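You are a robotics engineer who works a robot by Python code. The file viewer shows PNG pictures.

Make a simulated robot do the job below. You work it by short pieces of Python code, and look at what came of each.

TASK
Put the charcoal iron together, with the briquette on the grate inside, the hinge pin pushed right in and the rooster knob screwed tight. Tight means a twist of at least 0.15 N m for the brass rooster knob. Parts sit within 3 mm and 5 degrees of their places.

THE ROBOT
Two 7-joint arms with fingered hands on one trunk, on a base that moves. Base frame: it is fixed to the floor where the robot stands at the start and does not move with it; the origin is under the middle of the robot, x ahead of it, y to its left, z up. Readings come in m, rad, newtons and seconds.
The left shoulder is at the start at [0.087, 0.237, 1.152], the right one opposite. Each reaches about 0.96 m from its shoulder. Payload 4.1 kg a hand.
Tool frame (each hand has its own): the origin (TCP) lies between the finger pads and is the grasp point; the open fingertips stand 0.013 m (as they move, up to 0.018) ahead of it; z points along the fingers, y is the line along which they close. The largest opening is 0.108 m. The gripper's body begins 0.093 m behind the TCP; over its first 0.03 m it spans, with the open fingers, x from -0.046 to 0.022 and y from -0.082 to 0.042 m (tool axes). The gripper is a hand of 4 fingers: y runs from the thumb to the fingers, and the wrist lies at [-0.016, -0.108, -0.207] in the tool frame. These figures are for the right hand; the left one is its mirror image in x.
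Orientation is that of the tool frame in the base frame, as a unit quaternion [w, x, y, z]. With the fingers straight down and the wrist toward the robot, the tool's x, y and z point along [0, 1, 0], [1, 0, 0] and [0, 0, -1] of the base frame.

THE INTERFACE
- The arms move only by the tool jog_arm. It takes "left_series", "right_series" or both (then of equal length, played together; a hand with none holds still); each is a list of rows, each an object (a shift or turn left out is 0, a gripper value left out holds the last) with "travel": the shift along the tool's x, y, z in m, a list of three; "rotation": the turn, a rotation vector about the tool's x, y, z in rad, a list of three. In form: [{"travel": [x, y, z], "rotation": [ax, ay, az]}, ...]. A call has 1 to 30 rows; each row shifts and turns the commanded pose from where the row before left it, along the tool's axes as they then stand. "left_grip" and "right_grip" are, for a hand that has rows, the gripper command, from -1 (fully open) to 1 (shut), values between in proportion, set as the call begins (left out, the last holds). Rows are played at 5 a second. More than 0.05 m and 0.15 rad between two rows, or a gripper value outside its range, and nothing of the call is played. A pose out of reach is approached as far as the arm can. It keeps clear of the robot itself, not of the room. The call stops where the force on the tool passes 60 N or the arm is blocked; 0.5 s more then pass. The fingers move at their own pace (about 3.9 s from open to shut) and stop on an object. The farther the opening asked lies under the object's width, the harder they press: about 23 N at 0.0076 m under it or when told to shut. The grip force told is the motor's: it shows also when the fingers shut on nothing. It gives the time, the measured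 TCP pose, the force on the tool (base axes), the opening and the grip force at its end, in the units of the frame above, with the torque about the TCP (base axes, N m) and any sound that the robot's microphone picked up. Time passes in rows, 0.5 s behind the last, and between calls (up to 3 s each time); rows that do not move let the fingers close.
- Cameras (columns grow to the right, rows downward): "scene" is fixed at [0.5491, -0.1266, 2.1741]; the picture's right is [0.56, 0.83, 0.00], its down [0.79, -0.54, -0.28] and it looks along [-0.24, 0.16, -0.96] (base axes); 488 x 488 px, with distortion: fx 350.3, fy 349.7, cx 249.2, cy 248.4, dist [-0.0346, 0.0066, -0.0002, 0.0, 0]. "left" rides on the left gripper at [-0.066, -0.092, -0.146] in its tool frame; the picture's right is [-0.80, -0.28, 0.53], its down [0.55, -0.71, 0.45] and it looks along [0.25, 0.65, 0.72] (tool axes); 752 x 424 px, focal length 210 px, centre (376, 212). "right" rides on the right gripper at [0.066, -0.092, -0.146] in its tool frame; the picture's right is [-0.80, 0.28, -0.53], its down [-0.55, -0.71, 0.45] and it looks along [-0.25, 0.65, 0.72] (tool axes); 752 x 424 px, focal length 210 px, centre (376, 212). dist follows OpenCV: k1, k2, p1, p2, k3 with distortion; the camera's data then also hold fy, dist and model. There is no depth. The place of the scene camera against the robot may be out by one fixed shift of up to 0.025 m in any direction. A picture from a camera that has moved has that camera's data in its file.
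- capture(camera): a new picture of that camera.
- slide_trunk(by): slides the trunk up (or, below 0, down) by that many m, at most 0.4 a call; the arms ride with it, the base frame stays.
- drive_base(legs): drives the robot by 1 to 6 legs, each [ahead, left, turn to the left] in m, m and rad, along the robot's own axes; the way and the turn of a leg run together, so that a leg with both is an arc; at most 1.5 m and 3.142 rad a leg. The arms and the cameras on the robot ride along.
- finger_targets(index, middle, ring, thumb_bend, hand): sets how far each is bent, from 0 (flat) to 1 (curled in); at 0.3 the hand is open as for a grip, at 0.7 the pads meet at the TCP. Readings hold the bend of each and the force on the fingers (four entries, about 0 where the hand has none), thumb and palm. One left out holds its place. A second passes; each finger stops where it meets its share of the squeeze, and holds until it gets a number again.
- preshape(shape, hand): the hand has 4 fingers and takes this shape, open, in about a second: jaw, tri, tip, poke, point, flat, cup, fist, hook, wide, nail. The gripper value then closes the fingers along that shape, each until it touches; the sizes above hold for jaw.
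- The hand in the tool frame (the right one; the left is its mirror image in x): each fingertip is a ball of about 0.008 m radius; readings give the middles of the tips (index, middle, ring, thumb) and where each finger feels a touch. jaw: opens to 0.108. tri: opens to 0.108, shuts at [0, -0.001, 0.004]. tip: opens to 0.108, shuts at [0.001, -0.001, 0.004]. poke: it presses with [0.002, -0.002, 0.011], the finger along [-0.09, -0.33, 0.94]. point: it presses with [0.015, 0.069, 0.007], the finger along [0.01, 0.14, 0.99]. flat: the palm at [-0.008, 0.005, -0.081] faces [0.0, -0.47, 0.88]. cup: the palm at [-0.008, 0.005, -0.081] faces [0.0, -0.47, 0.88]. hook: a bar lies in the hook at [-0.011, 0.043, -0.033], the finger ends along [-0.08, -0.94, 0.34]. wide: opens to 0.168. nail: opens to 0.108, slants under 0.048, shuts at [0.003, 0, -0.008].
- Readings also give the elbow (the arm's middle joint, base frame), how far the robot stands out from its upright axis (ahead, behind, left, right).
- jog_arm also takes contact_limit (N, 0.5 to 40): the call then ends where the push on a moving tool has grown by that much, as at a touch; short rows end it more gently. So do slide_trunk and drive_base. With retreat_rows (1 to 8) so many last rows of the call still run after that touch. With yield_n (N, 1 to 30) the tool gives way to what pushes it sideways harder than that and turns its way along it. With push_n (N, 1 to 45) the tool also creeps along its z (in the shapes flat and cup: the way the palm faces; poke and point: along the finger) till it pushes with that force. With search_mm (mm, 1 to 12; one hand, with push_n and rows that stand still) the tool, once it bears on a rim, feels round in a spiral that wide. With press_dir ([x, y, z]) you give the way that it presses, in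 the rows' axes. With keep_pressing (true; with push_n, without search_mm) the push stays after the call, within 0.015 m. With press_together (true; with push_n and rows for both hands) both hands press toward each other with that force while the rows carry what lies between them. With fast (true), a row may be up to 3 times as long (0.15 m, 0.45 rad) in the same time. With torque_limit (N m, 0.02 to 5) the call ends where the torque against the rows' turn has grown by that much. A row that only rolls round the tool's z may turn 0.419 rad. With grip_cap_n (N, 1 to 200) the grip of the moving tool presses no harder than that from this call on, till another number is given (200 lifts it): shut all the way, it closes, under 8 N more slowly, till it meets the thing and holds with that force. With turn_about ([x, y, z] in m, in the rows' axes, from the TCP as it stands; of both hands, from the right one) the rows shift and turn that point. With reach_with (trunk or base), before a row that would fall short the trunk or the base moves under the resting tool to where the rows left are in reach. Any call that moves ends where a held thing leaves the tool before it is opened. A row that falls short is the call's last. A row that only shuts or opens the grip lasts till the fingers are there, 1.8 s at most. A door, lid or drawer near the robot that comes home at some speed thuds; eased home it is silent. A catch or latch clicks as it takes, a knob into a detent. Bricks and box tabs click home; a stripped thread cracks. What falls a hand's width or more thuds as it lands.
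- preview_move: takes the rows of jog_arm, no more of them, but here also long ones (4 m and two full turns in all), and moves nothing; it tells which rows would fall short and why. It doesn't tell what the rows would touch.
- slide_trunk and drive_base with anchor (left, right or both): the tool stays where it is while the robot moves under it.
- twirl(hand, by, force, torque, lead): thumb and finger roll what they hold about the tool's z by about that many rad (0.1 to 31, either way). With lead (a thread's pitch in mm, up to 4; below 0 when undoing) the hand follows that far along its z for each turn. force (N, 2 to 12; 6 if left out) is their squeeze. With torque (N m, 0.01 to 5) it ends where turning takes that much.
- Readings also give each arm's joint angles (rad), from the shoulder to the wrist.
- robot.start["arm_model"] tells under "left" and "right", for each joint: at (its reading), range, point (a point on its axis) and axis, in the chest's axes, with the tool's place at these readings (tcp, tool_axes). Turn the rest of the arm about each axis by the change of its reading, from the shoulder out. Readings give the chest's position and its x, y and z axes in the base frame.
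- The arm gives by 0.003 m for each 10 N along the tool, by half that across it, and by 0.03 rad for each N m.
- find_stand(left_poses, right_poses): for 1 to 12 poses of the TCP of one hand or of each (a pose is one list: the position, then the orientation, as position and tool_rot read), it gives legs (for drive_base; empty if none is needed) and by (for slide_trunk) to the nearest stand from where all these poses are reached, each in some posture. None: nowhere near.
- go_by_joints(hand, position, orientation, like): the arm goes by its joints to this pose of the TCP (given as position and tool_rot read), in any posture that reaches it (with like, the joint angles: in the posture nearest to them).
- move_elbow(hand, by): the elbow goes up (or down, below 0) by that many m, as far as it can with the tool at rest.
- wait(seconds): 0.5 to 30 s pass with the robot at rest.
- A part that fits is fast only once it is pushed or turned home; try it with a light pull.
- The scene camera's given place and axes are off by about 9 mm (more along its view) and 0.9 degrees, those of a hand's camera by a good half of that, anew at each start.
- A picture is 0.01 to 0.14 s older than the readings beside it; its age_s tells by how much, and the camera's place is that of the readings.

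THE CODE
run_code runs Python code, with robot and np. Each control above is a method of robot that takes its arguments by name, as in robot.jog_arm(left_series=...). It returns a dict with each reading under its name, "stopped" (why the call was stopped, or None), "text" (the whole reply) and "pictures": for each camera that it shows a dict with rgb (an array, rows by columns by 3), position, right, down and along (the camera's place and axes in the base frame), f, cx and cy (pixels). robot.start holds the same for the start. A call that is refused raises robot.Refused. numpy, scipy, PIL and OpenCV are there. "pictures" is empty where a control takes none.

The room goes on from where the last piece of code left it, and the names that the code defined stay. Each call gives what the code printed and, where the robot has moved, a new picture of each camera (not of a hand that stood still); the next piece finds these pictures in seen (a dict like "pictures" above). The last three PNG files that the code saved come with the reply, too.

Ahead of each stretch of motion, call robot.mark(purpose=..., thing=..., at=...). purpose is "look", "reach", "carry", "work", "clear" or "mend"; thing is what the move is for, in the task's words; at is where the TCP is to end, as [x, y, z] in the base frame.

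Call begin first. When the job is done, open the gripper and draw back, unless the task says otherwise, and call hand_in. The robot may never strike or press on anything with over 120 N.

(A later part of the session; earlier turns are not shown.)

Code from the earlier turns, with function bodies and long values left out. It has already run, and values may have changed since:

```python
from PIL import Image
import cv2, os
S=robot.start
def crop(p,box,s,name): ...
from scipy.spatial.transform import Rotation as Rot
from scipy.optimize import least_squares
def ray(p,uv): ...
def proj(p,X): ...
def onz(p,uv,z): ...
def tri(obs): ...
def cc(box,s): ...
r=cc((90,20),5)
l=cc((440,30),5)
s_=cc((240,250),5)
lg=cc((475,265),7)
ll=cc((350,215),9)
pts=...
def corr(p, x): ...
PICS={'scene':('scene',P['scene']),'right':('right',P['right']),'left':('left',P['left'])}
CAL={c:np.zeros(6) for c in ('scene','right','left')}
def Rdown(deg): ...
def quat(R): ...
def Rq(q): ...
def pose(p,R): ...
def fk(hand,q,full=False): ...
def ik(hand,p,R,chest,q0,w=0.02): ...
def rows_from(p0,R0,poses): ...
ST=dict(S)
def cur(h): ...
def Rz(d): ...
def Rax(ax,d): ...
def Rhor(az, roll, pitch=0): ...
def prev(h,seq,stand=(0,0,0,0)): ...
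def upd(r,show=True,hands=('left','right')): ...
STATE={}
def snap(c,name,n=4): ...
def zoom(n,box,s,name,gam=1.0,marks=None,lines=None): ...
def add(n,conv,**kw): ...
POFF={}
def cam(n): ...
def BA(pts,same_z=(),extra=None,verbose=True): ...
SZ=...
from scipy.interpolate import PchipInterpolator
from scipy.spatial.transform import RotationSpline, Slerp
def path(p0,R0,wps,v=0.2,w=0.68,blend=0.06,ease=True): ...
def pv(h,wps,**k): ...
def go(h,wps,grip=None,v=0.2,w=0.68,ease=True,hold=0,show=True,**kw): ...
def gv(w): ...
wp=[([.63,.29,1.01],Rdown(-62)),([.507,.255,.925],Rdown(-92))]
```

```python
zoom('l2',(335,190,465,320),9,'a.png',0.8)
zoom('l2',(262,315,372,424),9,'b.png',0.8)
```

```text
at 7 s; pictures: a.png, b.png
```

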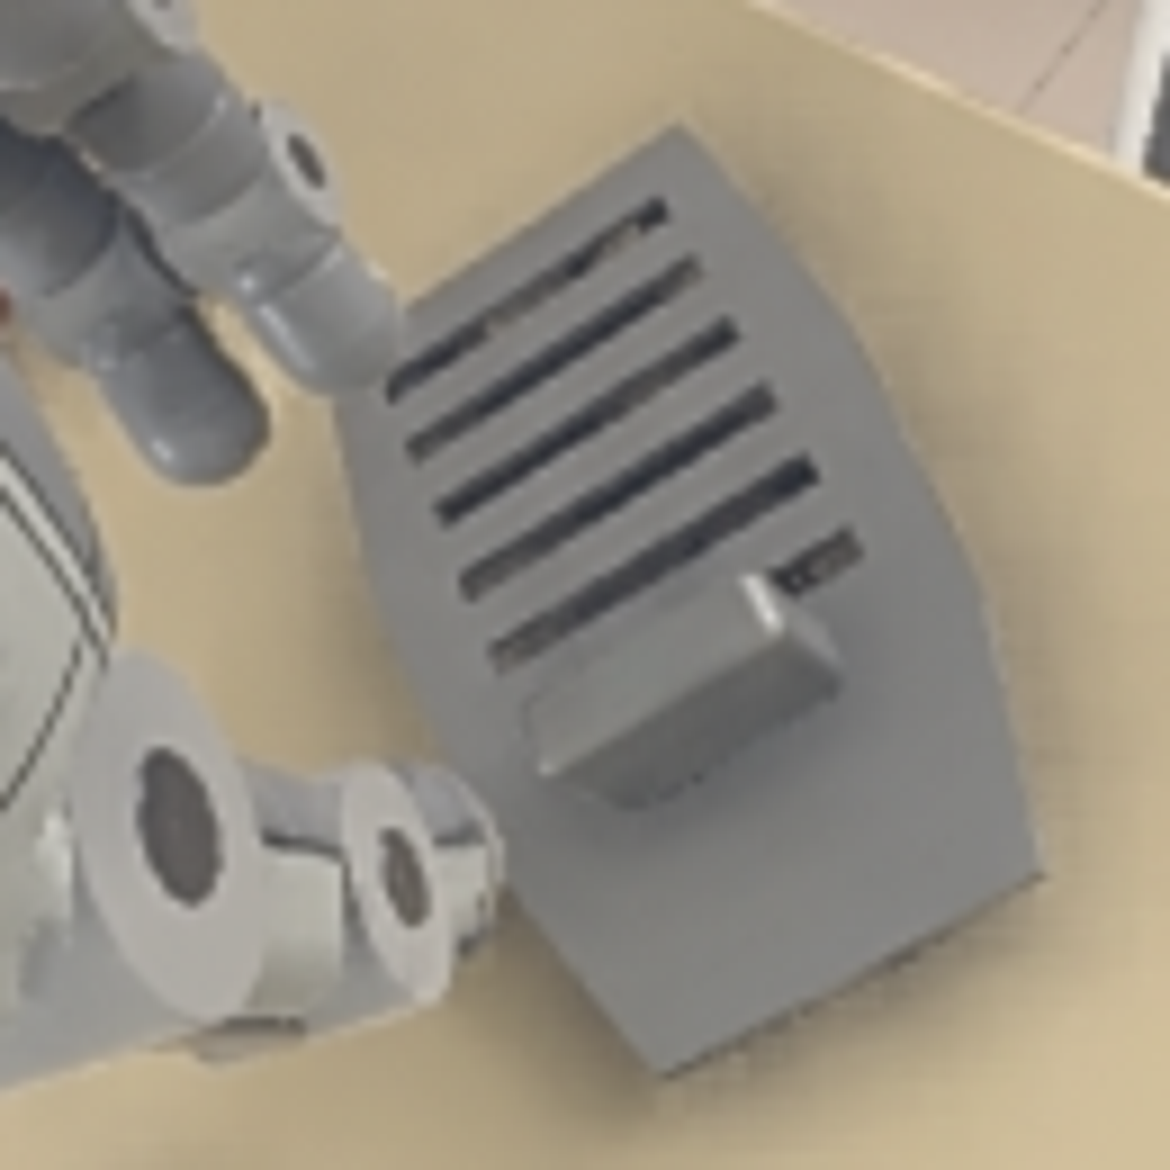

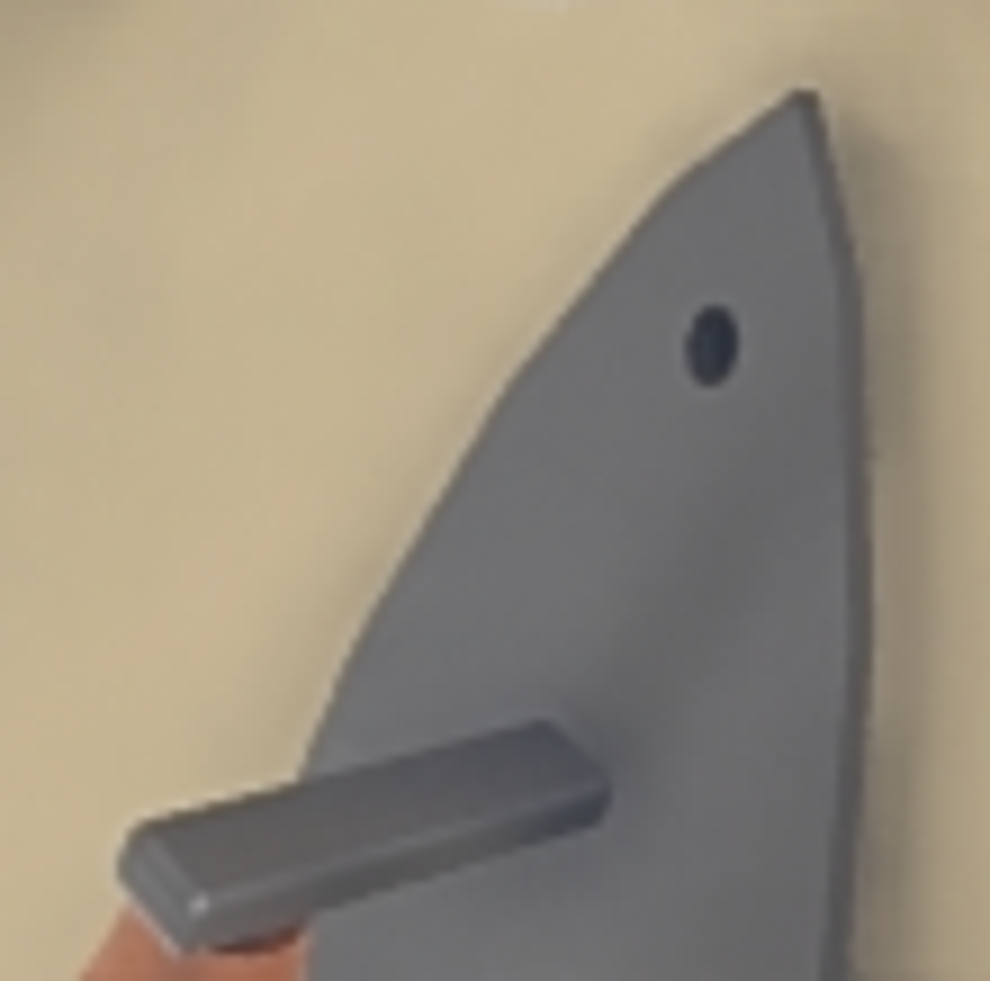

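```python
STATE['left']=STATE['right']=dict(S)
for n,(c,p) in PICS.items():
    if c=='scene': continue
    s=STATE[n]; R=Rq(s[c+'_tool_rot']); 
    a,B=fk(c,s[c+'_joint angles']); CA=np.array(s['chest axes']).T
    print(n,R.T@(p['position']-s[c+'_position']),R.T@p['along'],R.T@p['right'],'fk-tcp',CA@a+s['chest position']-s[c+'_position'])
for i in range(3):
    q=robot.capture(camera='left'); print(q['pictures']['left']['position'],q['pictures']['left']['along'],[k for k in q])
g=cc((335,190),9)
add('l2',g,gr2=(678,121),gr3=(1046,871),gr4=(663,1074),sl1n=(662,208),sl2n=(697,265),sl3n=(733,327),sl4n=(772,394),sl5n=(813,465),sl6n=(856,541),sl2f=(410,452),sl3f=(438,517),sl4f=(464,587),sl5f=(494,660),tabn=(762,603),tabf=(533,741))
add('left',lg,sl1n=(1020,542),sl2n=(929,574),sl3n=(835,604),sl4n=(746,635),sl5n=(661,663),sl6n=(577,691),sl2f=(623,222),sl3f=(549,253),sl4f=(477,285),sl5f=(405,314),tabn=(463,654),tabf=(303,419))
add('l2',cc((262,315),9),lidnose=(797,88),lidhole=(712,345),postFt=(172,866),postFb=(580,750))
tips=[('l2',0,g(340,333)),('l2',1,g(203,420))]
def tipw(n,i):
    c=PICS[n][0]; s=STATE[n]; return np.array(s[c+'_position'])+Rq(s[c+'_tool_rot'])@np.array(s[c+'_fingertips'][i])
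for n,i,uv in tips: print(uv,proj(cam(n),tipw(n,i)),proj(PICS[n][1],tipw(n,i)))
SZ[2]+=[k for k in pts if k.startswith('sl')]; SZ.append(['tabn','tabf'])
X=BA(pts,SZ,verbose=['gr','sl','tab','lid','post','cav','nose'])
for n,i,uv in tips: print(uv,proj(cam(n),tipw(n,i)))
```

```text
right [ 0.0657 -0.0904 -0.1451] [-0.2462  0.6502  0.7188] [-0.7985  0.2843 -0.5307] fk-tcp [-0.0035 -0.0006  0.0015]
left [-0.0619 -0.0922 -0.1454] [0.2477 0.65   0.7184] [-0.797  -0.2849  0.5326] fk-tcp [-0.0028  0.0015  0.0037]
l1 [-0.0662 -0.0922 -0.1444] [0.2492 0.6509 0.717 ] [-0.7968 -0.283   0.5339] fk-tcp [-0.0036 -0.0012  0.0009]
r1 [ 0.067  -0.0939 -0.1459] [-0.2453  0.6498  0.7194] [-0.7987  0.2851 -0.5298] fk-tcp [-0.0053  0.0007  0.0012]
l2 [-0.0673 -0.0929 -0.1452] [0.2491 0.6501 0.7178] [-0.7986 -0.2815  0.532 ] fk-tcp [-0.0034 -0.0007  0.0016]
[0.4443 0.35   1.0699] [ 0.2283 -0.6597 -0.716 ] ['stopped', 'text', 'taken', 'pictures']
[0.4443 0.35   1.0699] [ 0.2283 -0.6597 -0.716 ] ['stopped', 'text', 'taken', 'pictures']
[0.4443 0.35   1.0699] [ 0.2283 -0.6597 -0.716 ] ['stopped', 'text', 'taken', 'pictures']
(372.77777777777777, 227.0) [374.8333 229.1518] [374.6994 227.4845]
(357.55555555555554, 236.66666666666666) [359.3056 237.8123] [358.6153 236.4422]
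scene [ 0.0069 -0.0059  0.0026  0.0035 -0.0105  0.0035] sd [0.0075 0.008  0.0062 0.006  0.0054 0.0041]
right [-0.0028  0.0004  0.006   0.0017  0.0022  0.0083] sd [0.0023 0.0022 0.0024 0.0035 0.0033 0.003 ]
left [-0.0002 -0.0023 -0.0074 -0.0003  0.0045  0.0033] sd [0.0015 0.0015 0.0021 0.0027 0.0033 0.003 ]
   l1 [-0.0004  0.0005 -0.0001 -0.0004  0.      0.0006]
   l2 [0.     0.     0.     0.0001 0.001  0.0011]
   left [ 0.0003 -0.0007 -0.0001  0.0003 -0.0006 -0.0014]
   r1 [-0.0003 -0.0006  0.0004  0.0005  0.0015  0.0007]
   right [ 0.0001  0.0006 -0.0002 -0.0003 -0.0013  0.0002]
   scene [ 0. -0.  0.  0. -0.  0.]
nosebot [0.76   0.1391 0.8085] sd [1.6 1.3 3.2] 3 {}
nosetop [0.7597 0.139  0.8678] sd [1.5 1.3 3. ] 4 {}
cavFn [0.7514 0.0752 0.8677] sd [1.5 1.4 3. ] 5 {}
cavFf [0.8089 0.0971 0.8675] sd [1.7 1.4 3. ] 5 {}
gr1 [0.542  0.1456 0.8207] sd [1.1 1.3 3.2] 2 {}
gr2 [0.4647 0.1478 0.8207] sd [1.1 1.3 3.2] 3 {}
gr3 [0.4773 0.281  0.8206] sd [0.9 0.9 3.2] 3 {}
gr4 [0.5359 0.279  0.8205] sd [0.9 0.9 3.2] 3 {'l2': [-0.8, -0.0]}
lidnose [0.6218 0.2596 0.8203] sd [1.  0.9 3.2] 4 {}
lidhole [0.6455 0.2851 0.8204] sd [1.  0.9 3.2] 4 {}
lidb1 [0.7901 0.3751 0.8204] sd [1.5 1.4 3.2] 3 {}
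lidb2 [0.7236 0.4362 0.8204] sd [1.4 1.5 3.2] 2 {}
cavBf [ 0.8669 -0.0268  0.8675] sd [2.2 1.9 3. ] 4 {'left': [-0.7, 0.0]}
cavBn [ 0.7909 -0.0554  0.8675] sd [2.  1.9 3. ] 4 {}
cavFfb [0.8083 0.0974 0.8168] sd [3.4 3.3 4.8] 2 {'right': [-0.2, -0.9]}
postFt [0.6798 0.3216 0.8853] sd [1. 1. 3.] 3 {}
postFb [0.6794 0.3213 0.8204] sd [1.1 1.  3.2] 3 {}
sl1n [0.4742 0.1605 0.8207] sd [1.1 1.3 3.2] 2 {}
sl2n [0.4744 0.1742 0.8206] sd [1.1 1.2 3.2] 2 {}
sl3n [0.4749 0.1883 0.8207] sd [1.  1.2 3.2] 2 {}
sl4n [0.4751 0.2023 0.8207] sd [1.  1.1 3.2] 2 {}
sl5n [0.4754 0.2161 0.8206] sd [1.  1.1 3.2] 2 {}
sl6n [0.4758 0.23   0.8207] sd [1.  1.  3.2] 2 {}
sl2f [0.5334 0.1728 0.8207] sd [1.  1.2 3.2] 2 {}
sl3f [0.5336 0.1866 0.8206] sd [1.  1.1 3.2] 2 {}
sl4f [0.5338 0.2005 0.8207] sd [1.  1.1 3.2] 2 {}
sl5f [0.5342 0.2144 0.8206] sd [0.9 1.1 3.2] 2 {}
tabn [0.4868 0.2425 0.8466] sd [0.9 1.  3.2] 2 {}
tabf [0.5241 0.2419 0.8466] sd [0.9 1.  3.2] 2 {}
(372.77777777777777, 227.0) [373.8465 229.185 ]
(357.55555555555554, 236.66666666666666) [358.3457 237.8684]
at 7 s; pictures: none, as the robot has not moved
```

```python
LOG=[]
def camtcp(h,p=None):
    p=p or robot.capture(camera=h)['pictures'][h]
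    return p
def logpose(h):
    p=robot.capture(camera=h)['pictures'][h]; s=ST
    a,B=fk(h,s[h+'_joint angles']); CA=np.array(s['chest axes']).T
    e=dict(h=h,tcp=np.array(s[h+'_position']),R=Rq(s[h+'_tool_rot']),cam=np.array(p['position']),CR=np.c_[p['right'],p['down'],p['along']],fk=CA@a+s['chest position'],fkR=CA@B,chest=np.array(s['chest position']))
    LOG.append(e); print('   cam in tool',e['R'].T@(e['cam']-e['tcp']),'fk-tcp',e['fk']-e['tcp'],'chest',e['chest']); return e
logpose('left')
G=[.505,.2422,.838]
robot.mark(purpose='reach',thing='grate',at=G)
go('left',[([.505,.2422,.875],Rdown(-91.4)),(G,Rdown(-91.4))],grip=gv(0.028),v=0.1)
logpose('left'); snap('left','l3'); print(ST['left_fingertips'])
zoom('l3',(310,140,470,340),6,'a.png',0.8,marks=[X[k] for k in X if k[:2] in('gr','sl','ta')]+[tipw('l3',i) for i in (0,1,3)])
```

```text
cam in tool [-0.0673 -0.0929 -0.1452] fk-tcp [-0.0034 -0.0007  0.0016] chest [ 0.1244 -0.      1.1434]
t 8.4 stopped: None
  left [0.5042, 0.2437, 0.8389] [0.0, 1.0, -0.013, -0.002] F [0.1, -0.4, 0.3] T [-0.03, 0.02, 0.03] w 0.0263 g 0.2 [0.0, 0.1, 0.0, 0.0, 0.1, 0.1]
   left joints allow a turn about the tool's z of : [2.618, 0.0]
   cam in tool [-0.0668 -0.0924 -0.1456] fk-tcp [-0.0034 -0.0009  0.002 ] chest [ 0.1237 -0.0005  1.1432]
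[[-0.008, 0.0219, 0.0052], [0.0095, 0.0221, 0.0055], [0.0265, -0.0085, -0.0601], [0.0011, -0.0233, 0.0031]]
at 8 s; pictures: scene, left, a.png
```

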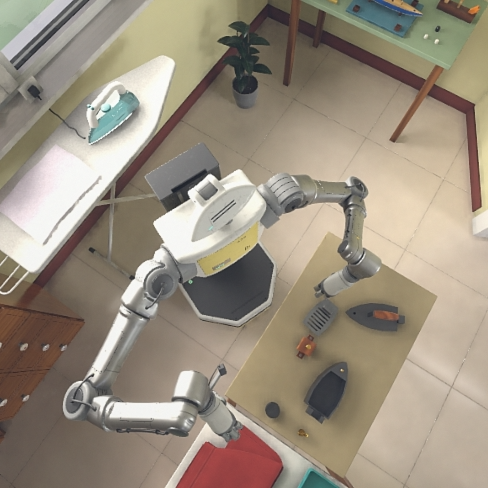

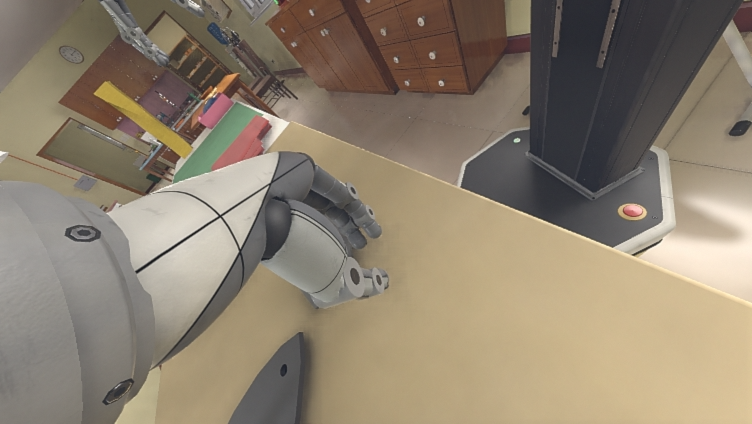

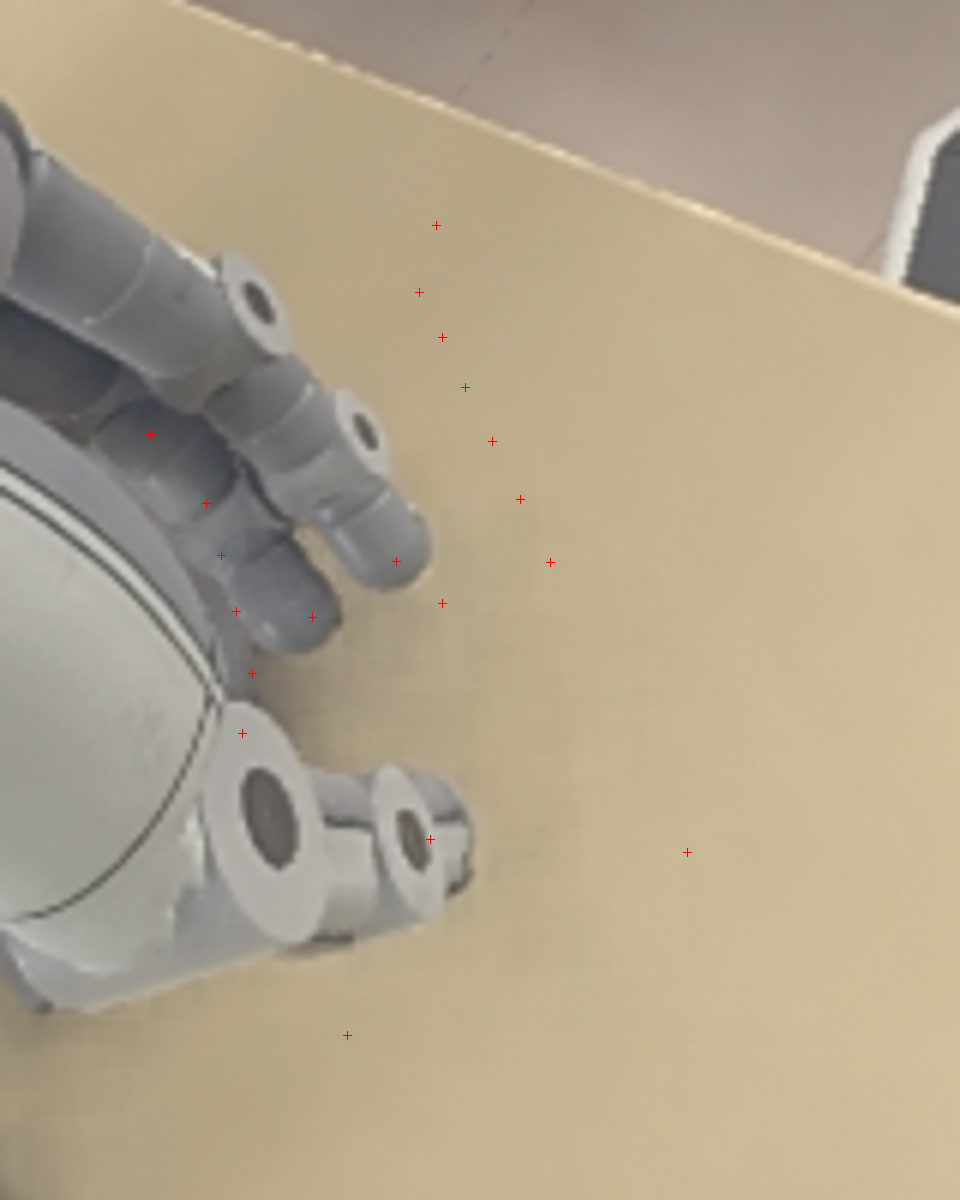

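```python
print(ST['text'])
snap('scene','s2',8); snap('right','r2')
zoom('s2',(280,265,380,375),10,'a.png',0.8)
a=np.hstack([PICS[n][1]['rgb'][260:460,250:430] for n in('s1','s2')]); Image.fromarray(a).resize((a.shape[1]*4,a.shape[0]*4),Image.BICUBIC).save('b.png')
Image.fromarray(PICS['r2'][1]['rgb']).save('c.png')
```

```text
time_s: 8.4
left_position: [0.5042, 0.2437, 0.8389]
left_tool_rot: [0.0, 1.0, -0.013, -0.002]
left_ft_force: [0.1, -0.4, 0.3]
left_ft_torque: [-0.03, 0.02, 0.03]
left_grip_width: 0.0263
left_gripper_force: 0.2
left_shape: tri
left_bend: [0.59, 0.59, 0.95, 0.6]
left_finger forces: [0.0, 0.1, 0.0, 0.0, 0.1, 0.1]
left_fingertips: [[-0.008, 0.0219, 0.0052], [0.0095, 0.0221, 0.0055], [0.0265, -0.0085, -0.0601], [0.0011, -0.0233, 0.0031]]
left_joint angles: [0.131, 0.911, -0.105, 2.484, 1.555, -1.573, -0.572]
left_elbow: [0.2634, 0.5371, 0.9102]
right_position: [0.6371, -0.2777, 1.0438]
right_tool_rot: [0.0, 0.708, 0.707, -0.001]
right_ft_force: [0.1, 0.2, 0.2]
right_ft_torque: [0.0, -0.01, 0.02]
right_grip_width: 0.1077
right_gripper_force: 0.0
right_shape: jaw
right_bend: [0.3, 0.3, 0.3, 0.3]
right_finger forces: [0.0, 0.0, 0.0, 0.1, 0.1, 0.1]
right_fingertips: [[0.0089, 0.0614, 0.0034], [-0.0099, 0.0616, 0.0038], [-0.028, 0.0618, 0.0001], [-0.0055, -0.0602, 0.0021]]
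right_joint angles: [0.867, 1.293, -0.325, 2.157, -1.911, 1.653, -2.251]
right_elbow: [0.3908, -0.5745, 1.1316]
left joints allow a turn about the tool's z of: [2.618, 0.0]
trunk travel left (down, up): [-0.65, 0.29]
robot x, y, heading: [0.1189, -0.0006, -0.001]
stands out: [0.598, 0.289, 0.621, 0.654]
chest position: [0.1237, -0.0005, 1.1432]
chest axes: [[1.0, 0.0, -0.0028], [0.0, 1.0, 0.0001], [0.0028, -0.0001, 1.0]]
at 8 s; pictures: a.png, b.png, c.png
```

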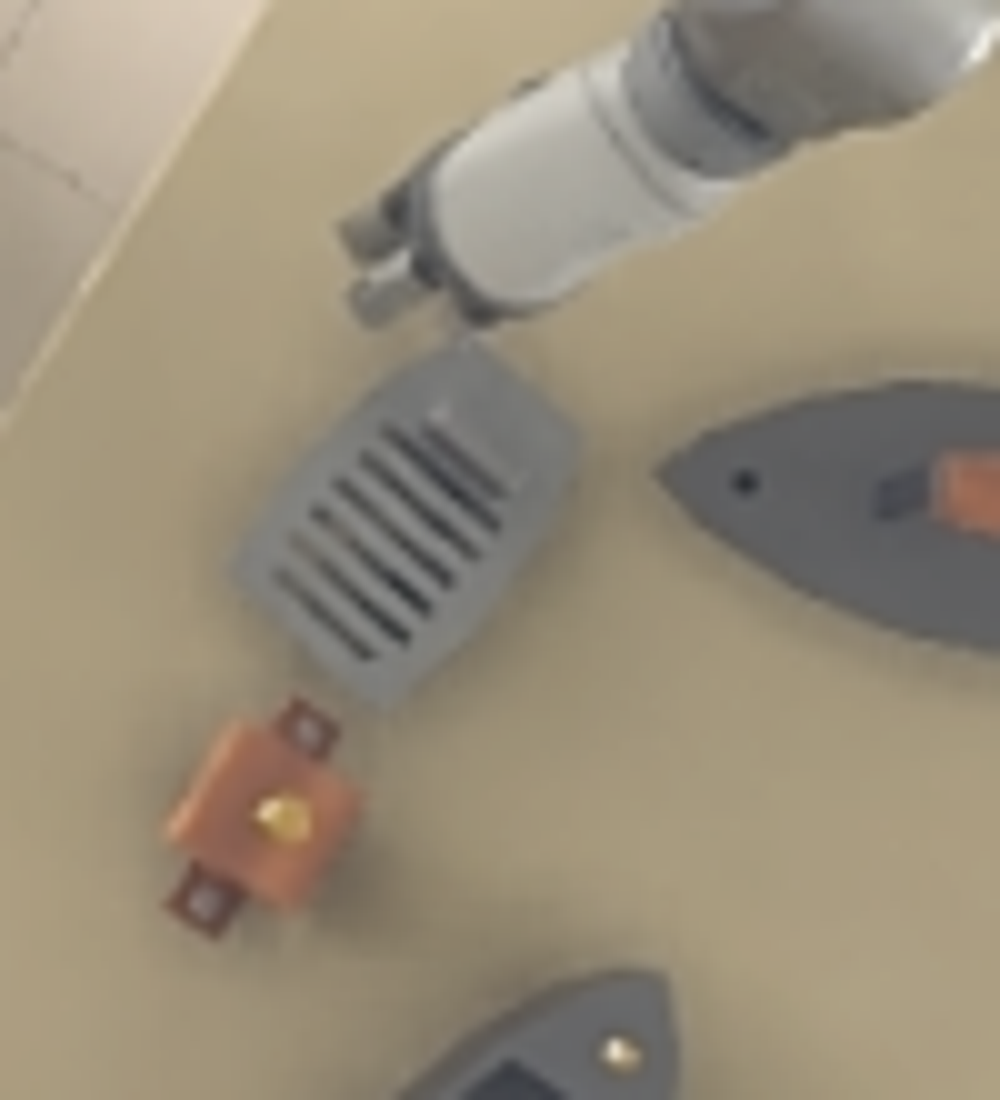

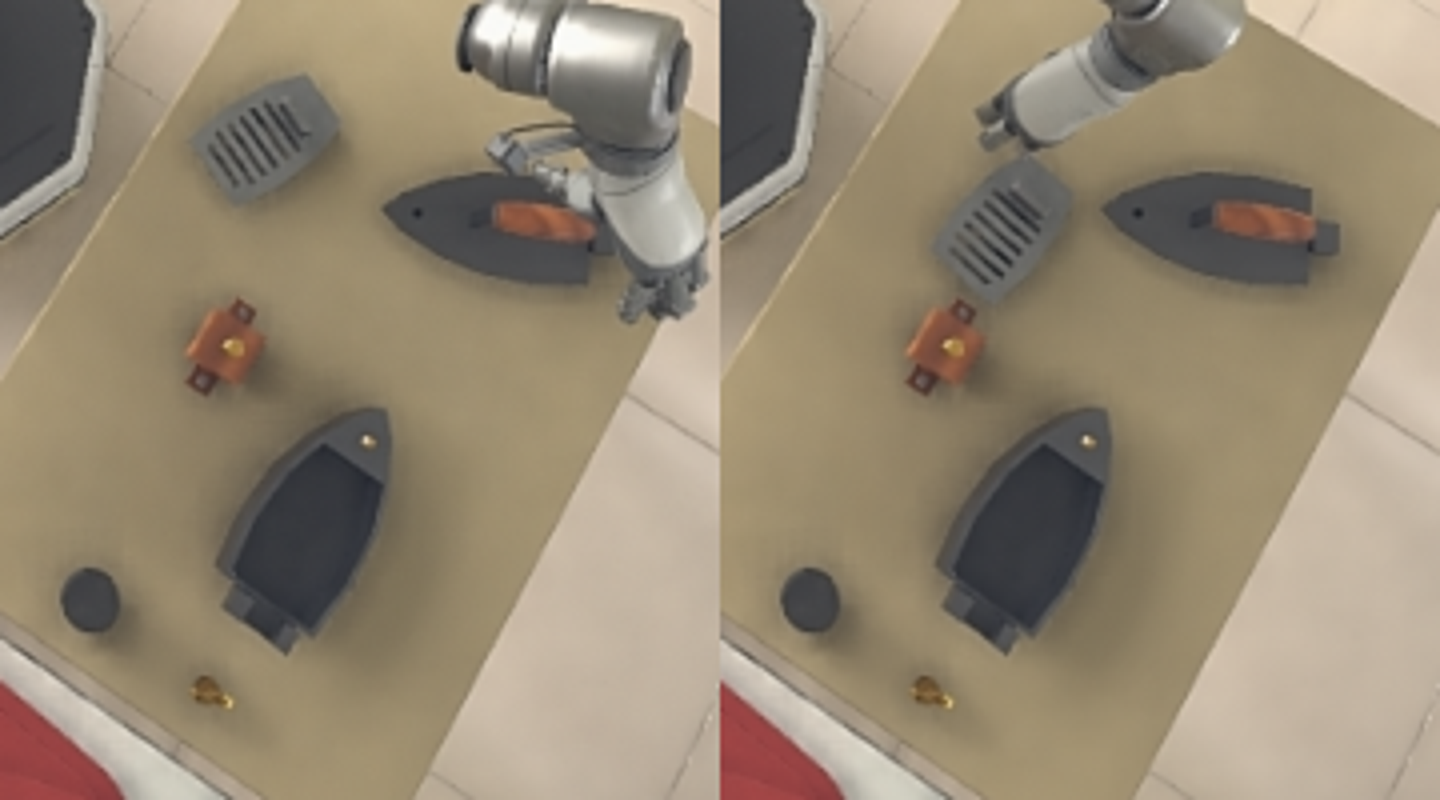

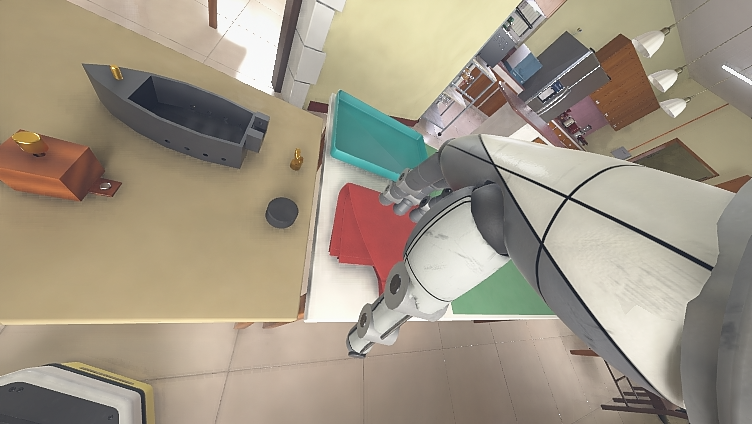

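```python
def frame2(o,deg): return np.array(o,float),Rz(deg)
gO=(X['gr1']+X['gr2'])/2; gO[0]+=0.0001; gR=Rz(88.55)
GL={k:gR.T@(X[k]-gO) for k in X if k[:2] in('gr','sl','ta')}
for k in GL: print(k,GL[k])
def fit2(model,obs,x0,z):
    f=lambda x:np.concatenate([proj(cam(n),np.r_[x[:2],z]+Rz(x[2])@model[k])-uv for n,k,uv in obs])
    o=least_squares(f,x0); print('fit',o.x,o.fun.round(1)); return o.x
c_=cc((280,265),10)
gx=fit2(GL,[('s2','gr1',c_(382,713)),('s2','gr2',c_(228,577)),('s2','gr3',c_(462,331)),('s2','gr4',c_(583,433))],[.6,.12,105],gO[2])
tabL=(GL['tabn']+GL['tabf'])/2
tab=np.r_[gx[:2],gO[2]]+Rz(gx[2])@tabL; print(tab)
Rg=Rdown(gx[2]-180)
wp=[([.515,.24,.872],Rdown(-88)),([tab[0],tab[1],.885],Rg)]
if pv('left',wp):
    robot.mark(purpose='mend',thing='grate',at=[float(tab[0]),float(tab[1]),.885])
    go('left',wp,v=0.12); logpose('left'); snap('left','l4')
    zoom('l4',(330,170,470,330),8,'a.png',0.8,marks=[np.r_[gx[:2],gO[2]]+Rz(gx[2])@v for v in GL.values()])
```

```text
gr1 [-0.0001 -0.0386 -0.    ]
gr2 [0.0001 0.0388 0.    ]
gr3 [ 0.1336  0.0295 -0.0001]
gr4 [ 0.1331 -0.029  -0.0001]
sl1n [ 0.0131  0.0296 -0.    ]
sl2n [ 0.0267  0.0298 -0.    ]
sl3n [ 0.0408  0.0296 -0.    ]
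sl4n [ 0.0549  0.0298 -0.    ]
sl5n [ 0.0687  0.0298 -0.    ]
sl6n [ 0.0826  0.0297 -0.    ]
sl2f [ 0.0268 -0.0293 -0.    ]
sl3f [ 0.0407 -0.0291 -0.    ]
sl4f [ 0.0546 -0.029  -0.    ]
sl5f [ 0.0685 -0.029  -0.    ]
tabn [0.0953 0.0191 0.0259]
tabf [ 0.0957 -0.0182  0.0259]
fit [  0.5985   0.1099 103.7167] [ 0.2  0.2 -0.3 -0.1  0.1 -0.  -0.1 -0.1]
[0.5754 0.2026 0.8466]
5 rows: every row is in reach
t 10.2 stopped: None
  left [0.5753, 0.2011, 0.8849] [0.001, 0.993, 0.12, 0.0] F [0.1, 0.2, -0.4] T [-0.02, 0.0, 0.01] w 0.0263 g 0.0 [0.1, 0.1, 0.0, 0.1, 0.0, 0.0]
   left joints allow a turn about the tool's z of : [3.491, -0.175]
   cam in tool [-0.0662 -0.0917 -0.1457] fk-tcp [-0.0028  0.0001  0.0027] chest [ 0.1241 -0.0007  1.1434]
at 10 s; pictures: scene, left, a.png
```

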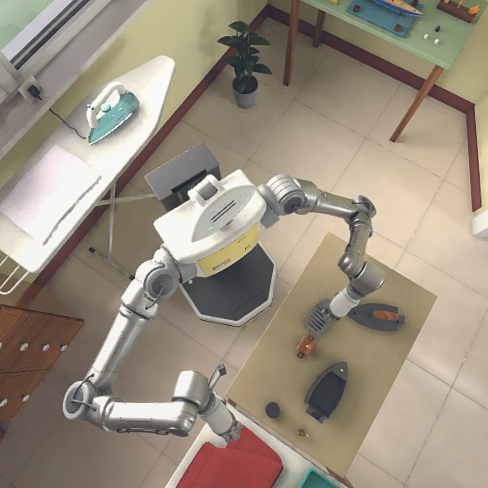

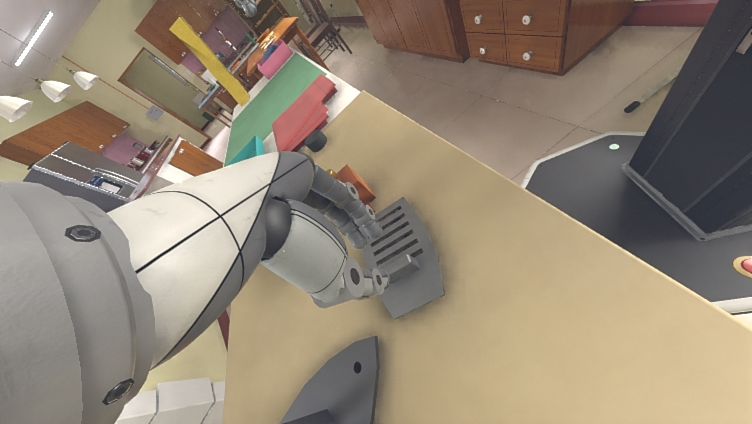

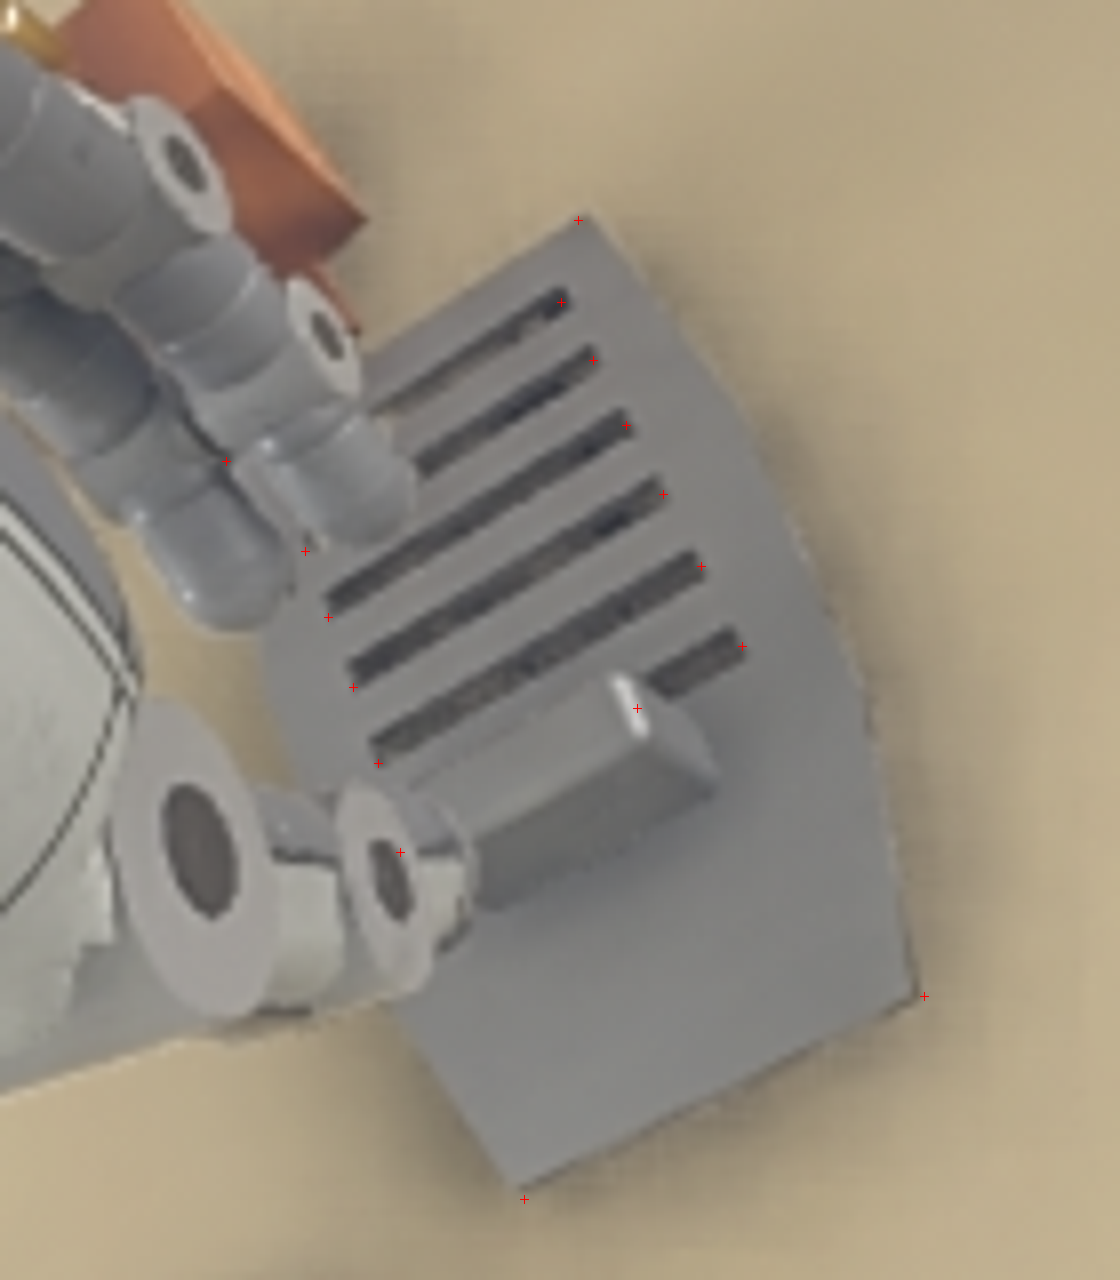

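```python
c_=cc((330,170),8)
ob=dict(gr2=(584,208),gr3=(918,990),gr4=(519,1188),sl1n=(566,297),sl2n=(597,355),sl3n=(629,419),sl4n=(662,488),sl5n=(699,560),sl6n=(740,639),sl3f=(326,606),sl4f=(350,676),sl5f=(374,751))
gx=fit2(GL,[('l4',k,c_(*v)) for k,v in ob.items()],gx,gO[2])
tab=np.r_[gx[:2],gO[2]]+Rz(gx[2])@tabL; Rg=Rdown(gx[2]-180)
G=[float(tab[0]-0.0005),float(tab[1]),.838]
robot.mark(purpose='reach',thing='grate',at=G)
go('left',[(G,Rg)],v=0.1); logpose('left'); snap('left','l5')
zoom('l5',(320,160,470,340),7,'a.png',0.8,marks=[np.r_[gx[:2],gO[2]]+Rz(gx[2])@v for v in GL.values()])
```

```text
fit [  0.5977   0.1082 102.9972] [-0.2  0.6 -0.2  0.1 -0.3 -0.2 -0.2 -0.2 -0.2 -0.2 -0.2 -0.1  0.2 -0.1  0.2  0.   0.   0.   0.4  0.   0.3  0.1  0.4  0.2]
t 11.5 stopped: None
  left [0.5751, 0.2013, 0.8377] [0.0, 0.993, 0.116, 0.002] F [0.3, 0.0, -0.1] T [0.03, -0.01, 0.01] w 0.0263 g 0.0 [0.0, 0.0, 0.1, 0.1, 0.1, 0.0]
   left joints allow a turn about the tool's z of : [3.491, -0.524]
   cam in tool [-0.066  -0.0943 -0.1451] fk-tcp [-0.0035 -0.0005  0.0021] chest [ 0.124  -0.0007  1.1434]
at 12 s; pictures: scene, left, a.png
```

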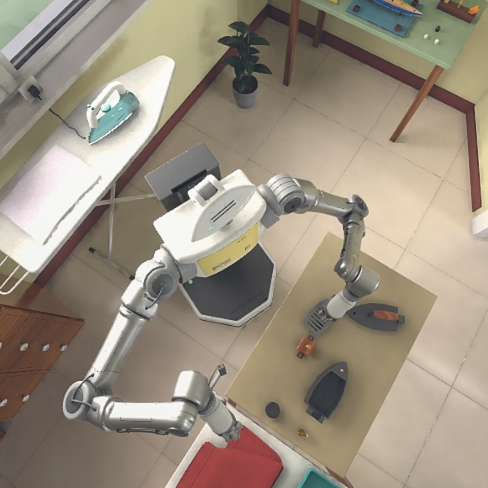

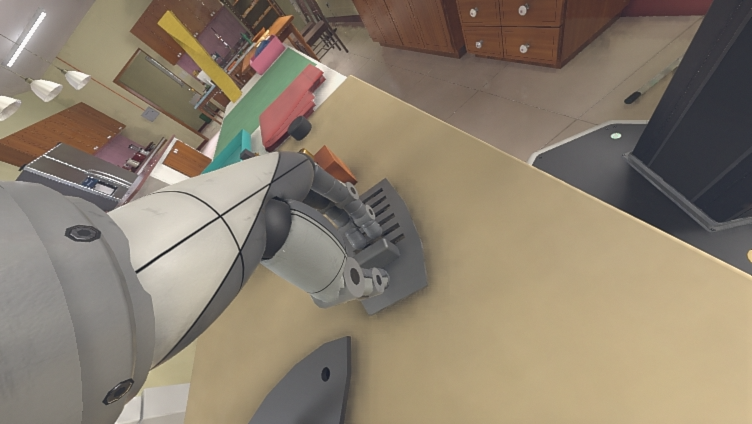

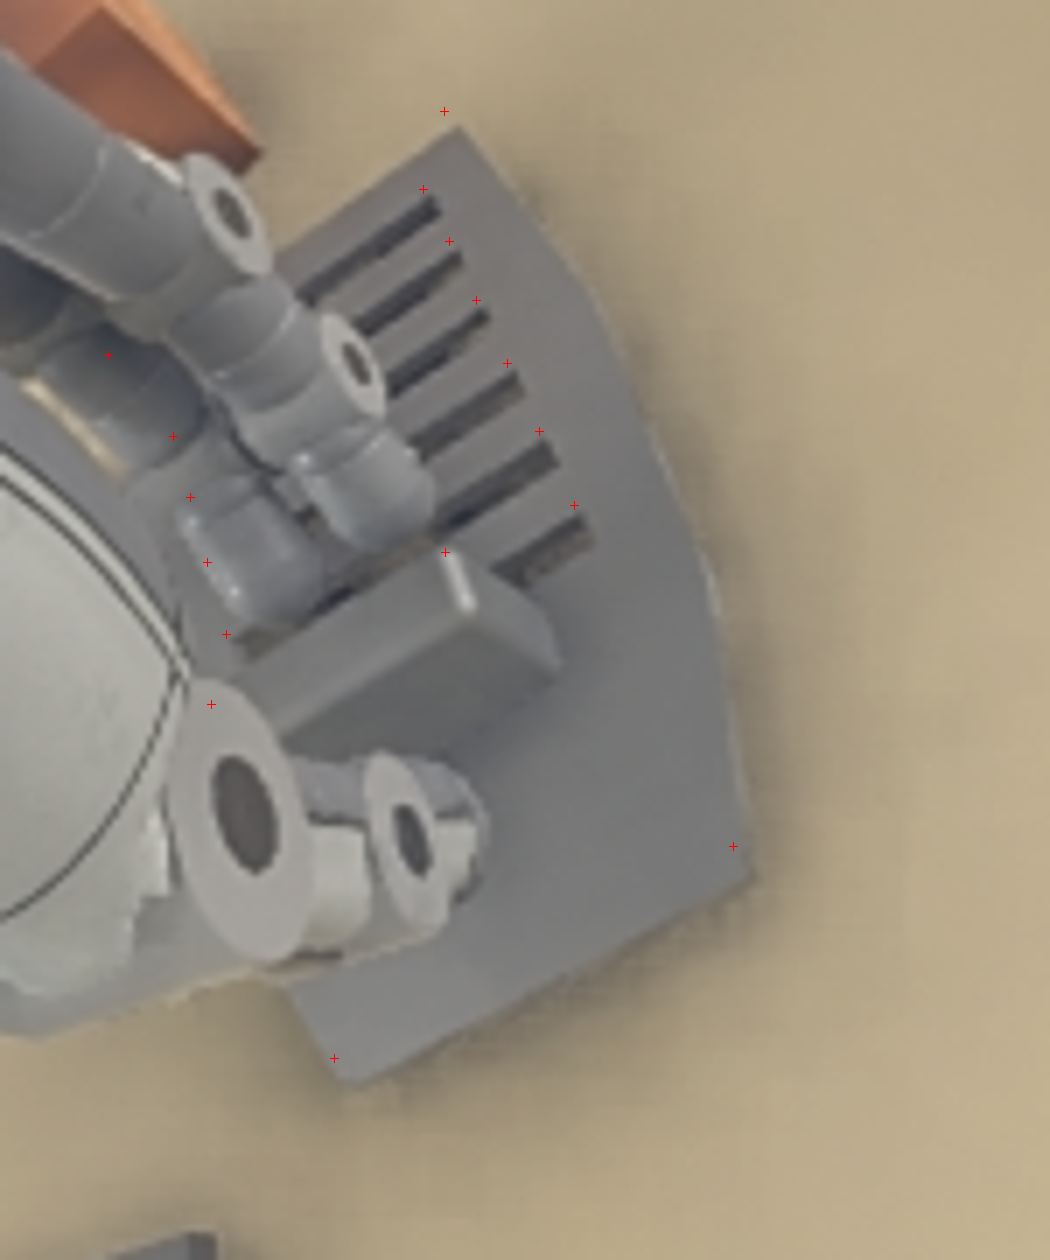

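```python
r_=upd(robot.jog_arm(left_series=[{}],left_grip=1),hands=('left',))
print(ST['left_fingertips']); logpose('left'); snap('left','l6')
cavB=(X['cavBf']+X['cavBn'])/2; cavF=(X['cavFf']+X['cavFn'])/2
bh=np.degrees(np.arctan2(*(cavF-cavB)[[1,0]])); print(bh,np.linalg.norm(cavF-cavB))
T=cavB+Rz(bh)@np.array([0.0015+tabL[0],0,0]); print(T)
if 0.003<ST['left_grip_width']<0.014:
    robot.mark(purpose='carry',thing='grate',at=[float(T[0]),float(T[1]),.846])
    go('left',[([G[0]+.003,G[1]-.002,.885],Rg),([.66,.145,.94],Rdown(-74)),([T[0]-.02,T[1]+.014,.94],Rdown(bh-180)),([T[0],T[1],.915],Rdown(bh-180))],v=0.15)
    print(ST['left_fingertips']);logpose('left'); snap('left','l7'); snap('right','r3'); snap('scene','s3')
    zoom('l7',(290,130,480,370),5,'a.png',0.8)
    zoom('r3',(60,0,290,180),6,'b.png',0.8)
```

```text
t 13.2 stopped: None
  left [0.5751, 0.2015, 0.8378] [0.001, 0.993, 0.117, 0.003] F [0.0, -0.5, 0.3] T [-0.04, 0.0, 0.04] w 0.0059 g 23.2 [10.7, 11.3, 0.1, 0.0, 22.3, 0.1]
   left_mean force : [0.4, -0.23, 0.14]
   left_touch : [[-0.0098, 0.0047, 0.004], [0.0082, 0.0055, 0.0042], None, [-0.0012, -0.0067, 0.0022]]
   right_mean force : [-0.03, -0.1, 0.04]
   left joints allow a turn about the tool's z of : [3.491, -0.524]
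[[-0.0102, 0.0102, 0.0037], [0.0069, 0.0097, 0.0045], [0.0269, -0.0072, -0.0657], [0.0001, -0.0117, 0.0016]]
   cam in tool [-0.0656 -0.0941 -0.1452] fk-tcp [-0.0027 -0.0006  0.0027] chest [ 0.1241 -0.0006  1.1434]
110.94908782023704 0.1363048294299333
[0.7942 0.0495 0.8675]
t 16.5 stopped: None
  left [0.7942, 0.0459, 0.9132] [-0.005, 0.984, 0.177, -0.001] F [0.3, 0.3, -3.6] T [0.06, 0.0, -0.04] w 0.0066 g 22.8 [11.4, 10.8, 0.0, 0.0, 21.4, 0.0]
   left_touch : [[-0.0085, 0.0055, 0.0037], [0.01, 0.0059, 0.0043], None, [0.0004, -0.006, 0.0033]]
   left joints allow a turn about the tool's z of : [2.793, -1.571]
[[-0.0087, 0.0114, 0.0049], [0.0094, 0.0102, 0.0049], [0.0284, -0.0035, -0.0711], [-0.0003, -0.012, 0.002]]
   cam in tool [-0.0671 -0.0939 -0.1443] fk-tcp [-0.0044 -0.      0.002 ] chest [ 0.1254 -0.001   1.1427]
at 17 s; pictures: scene, left, a.png, b.png
```

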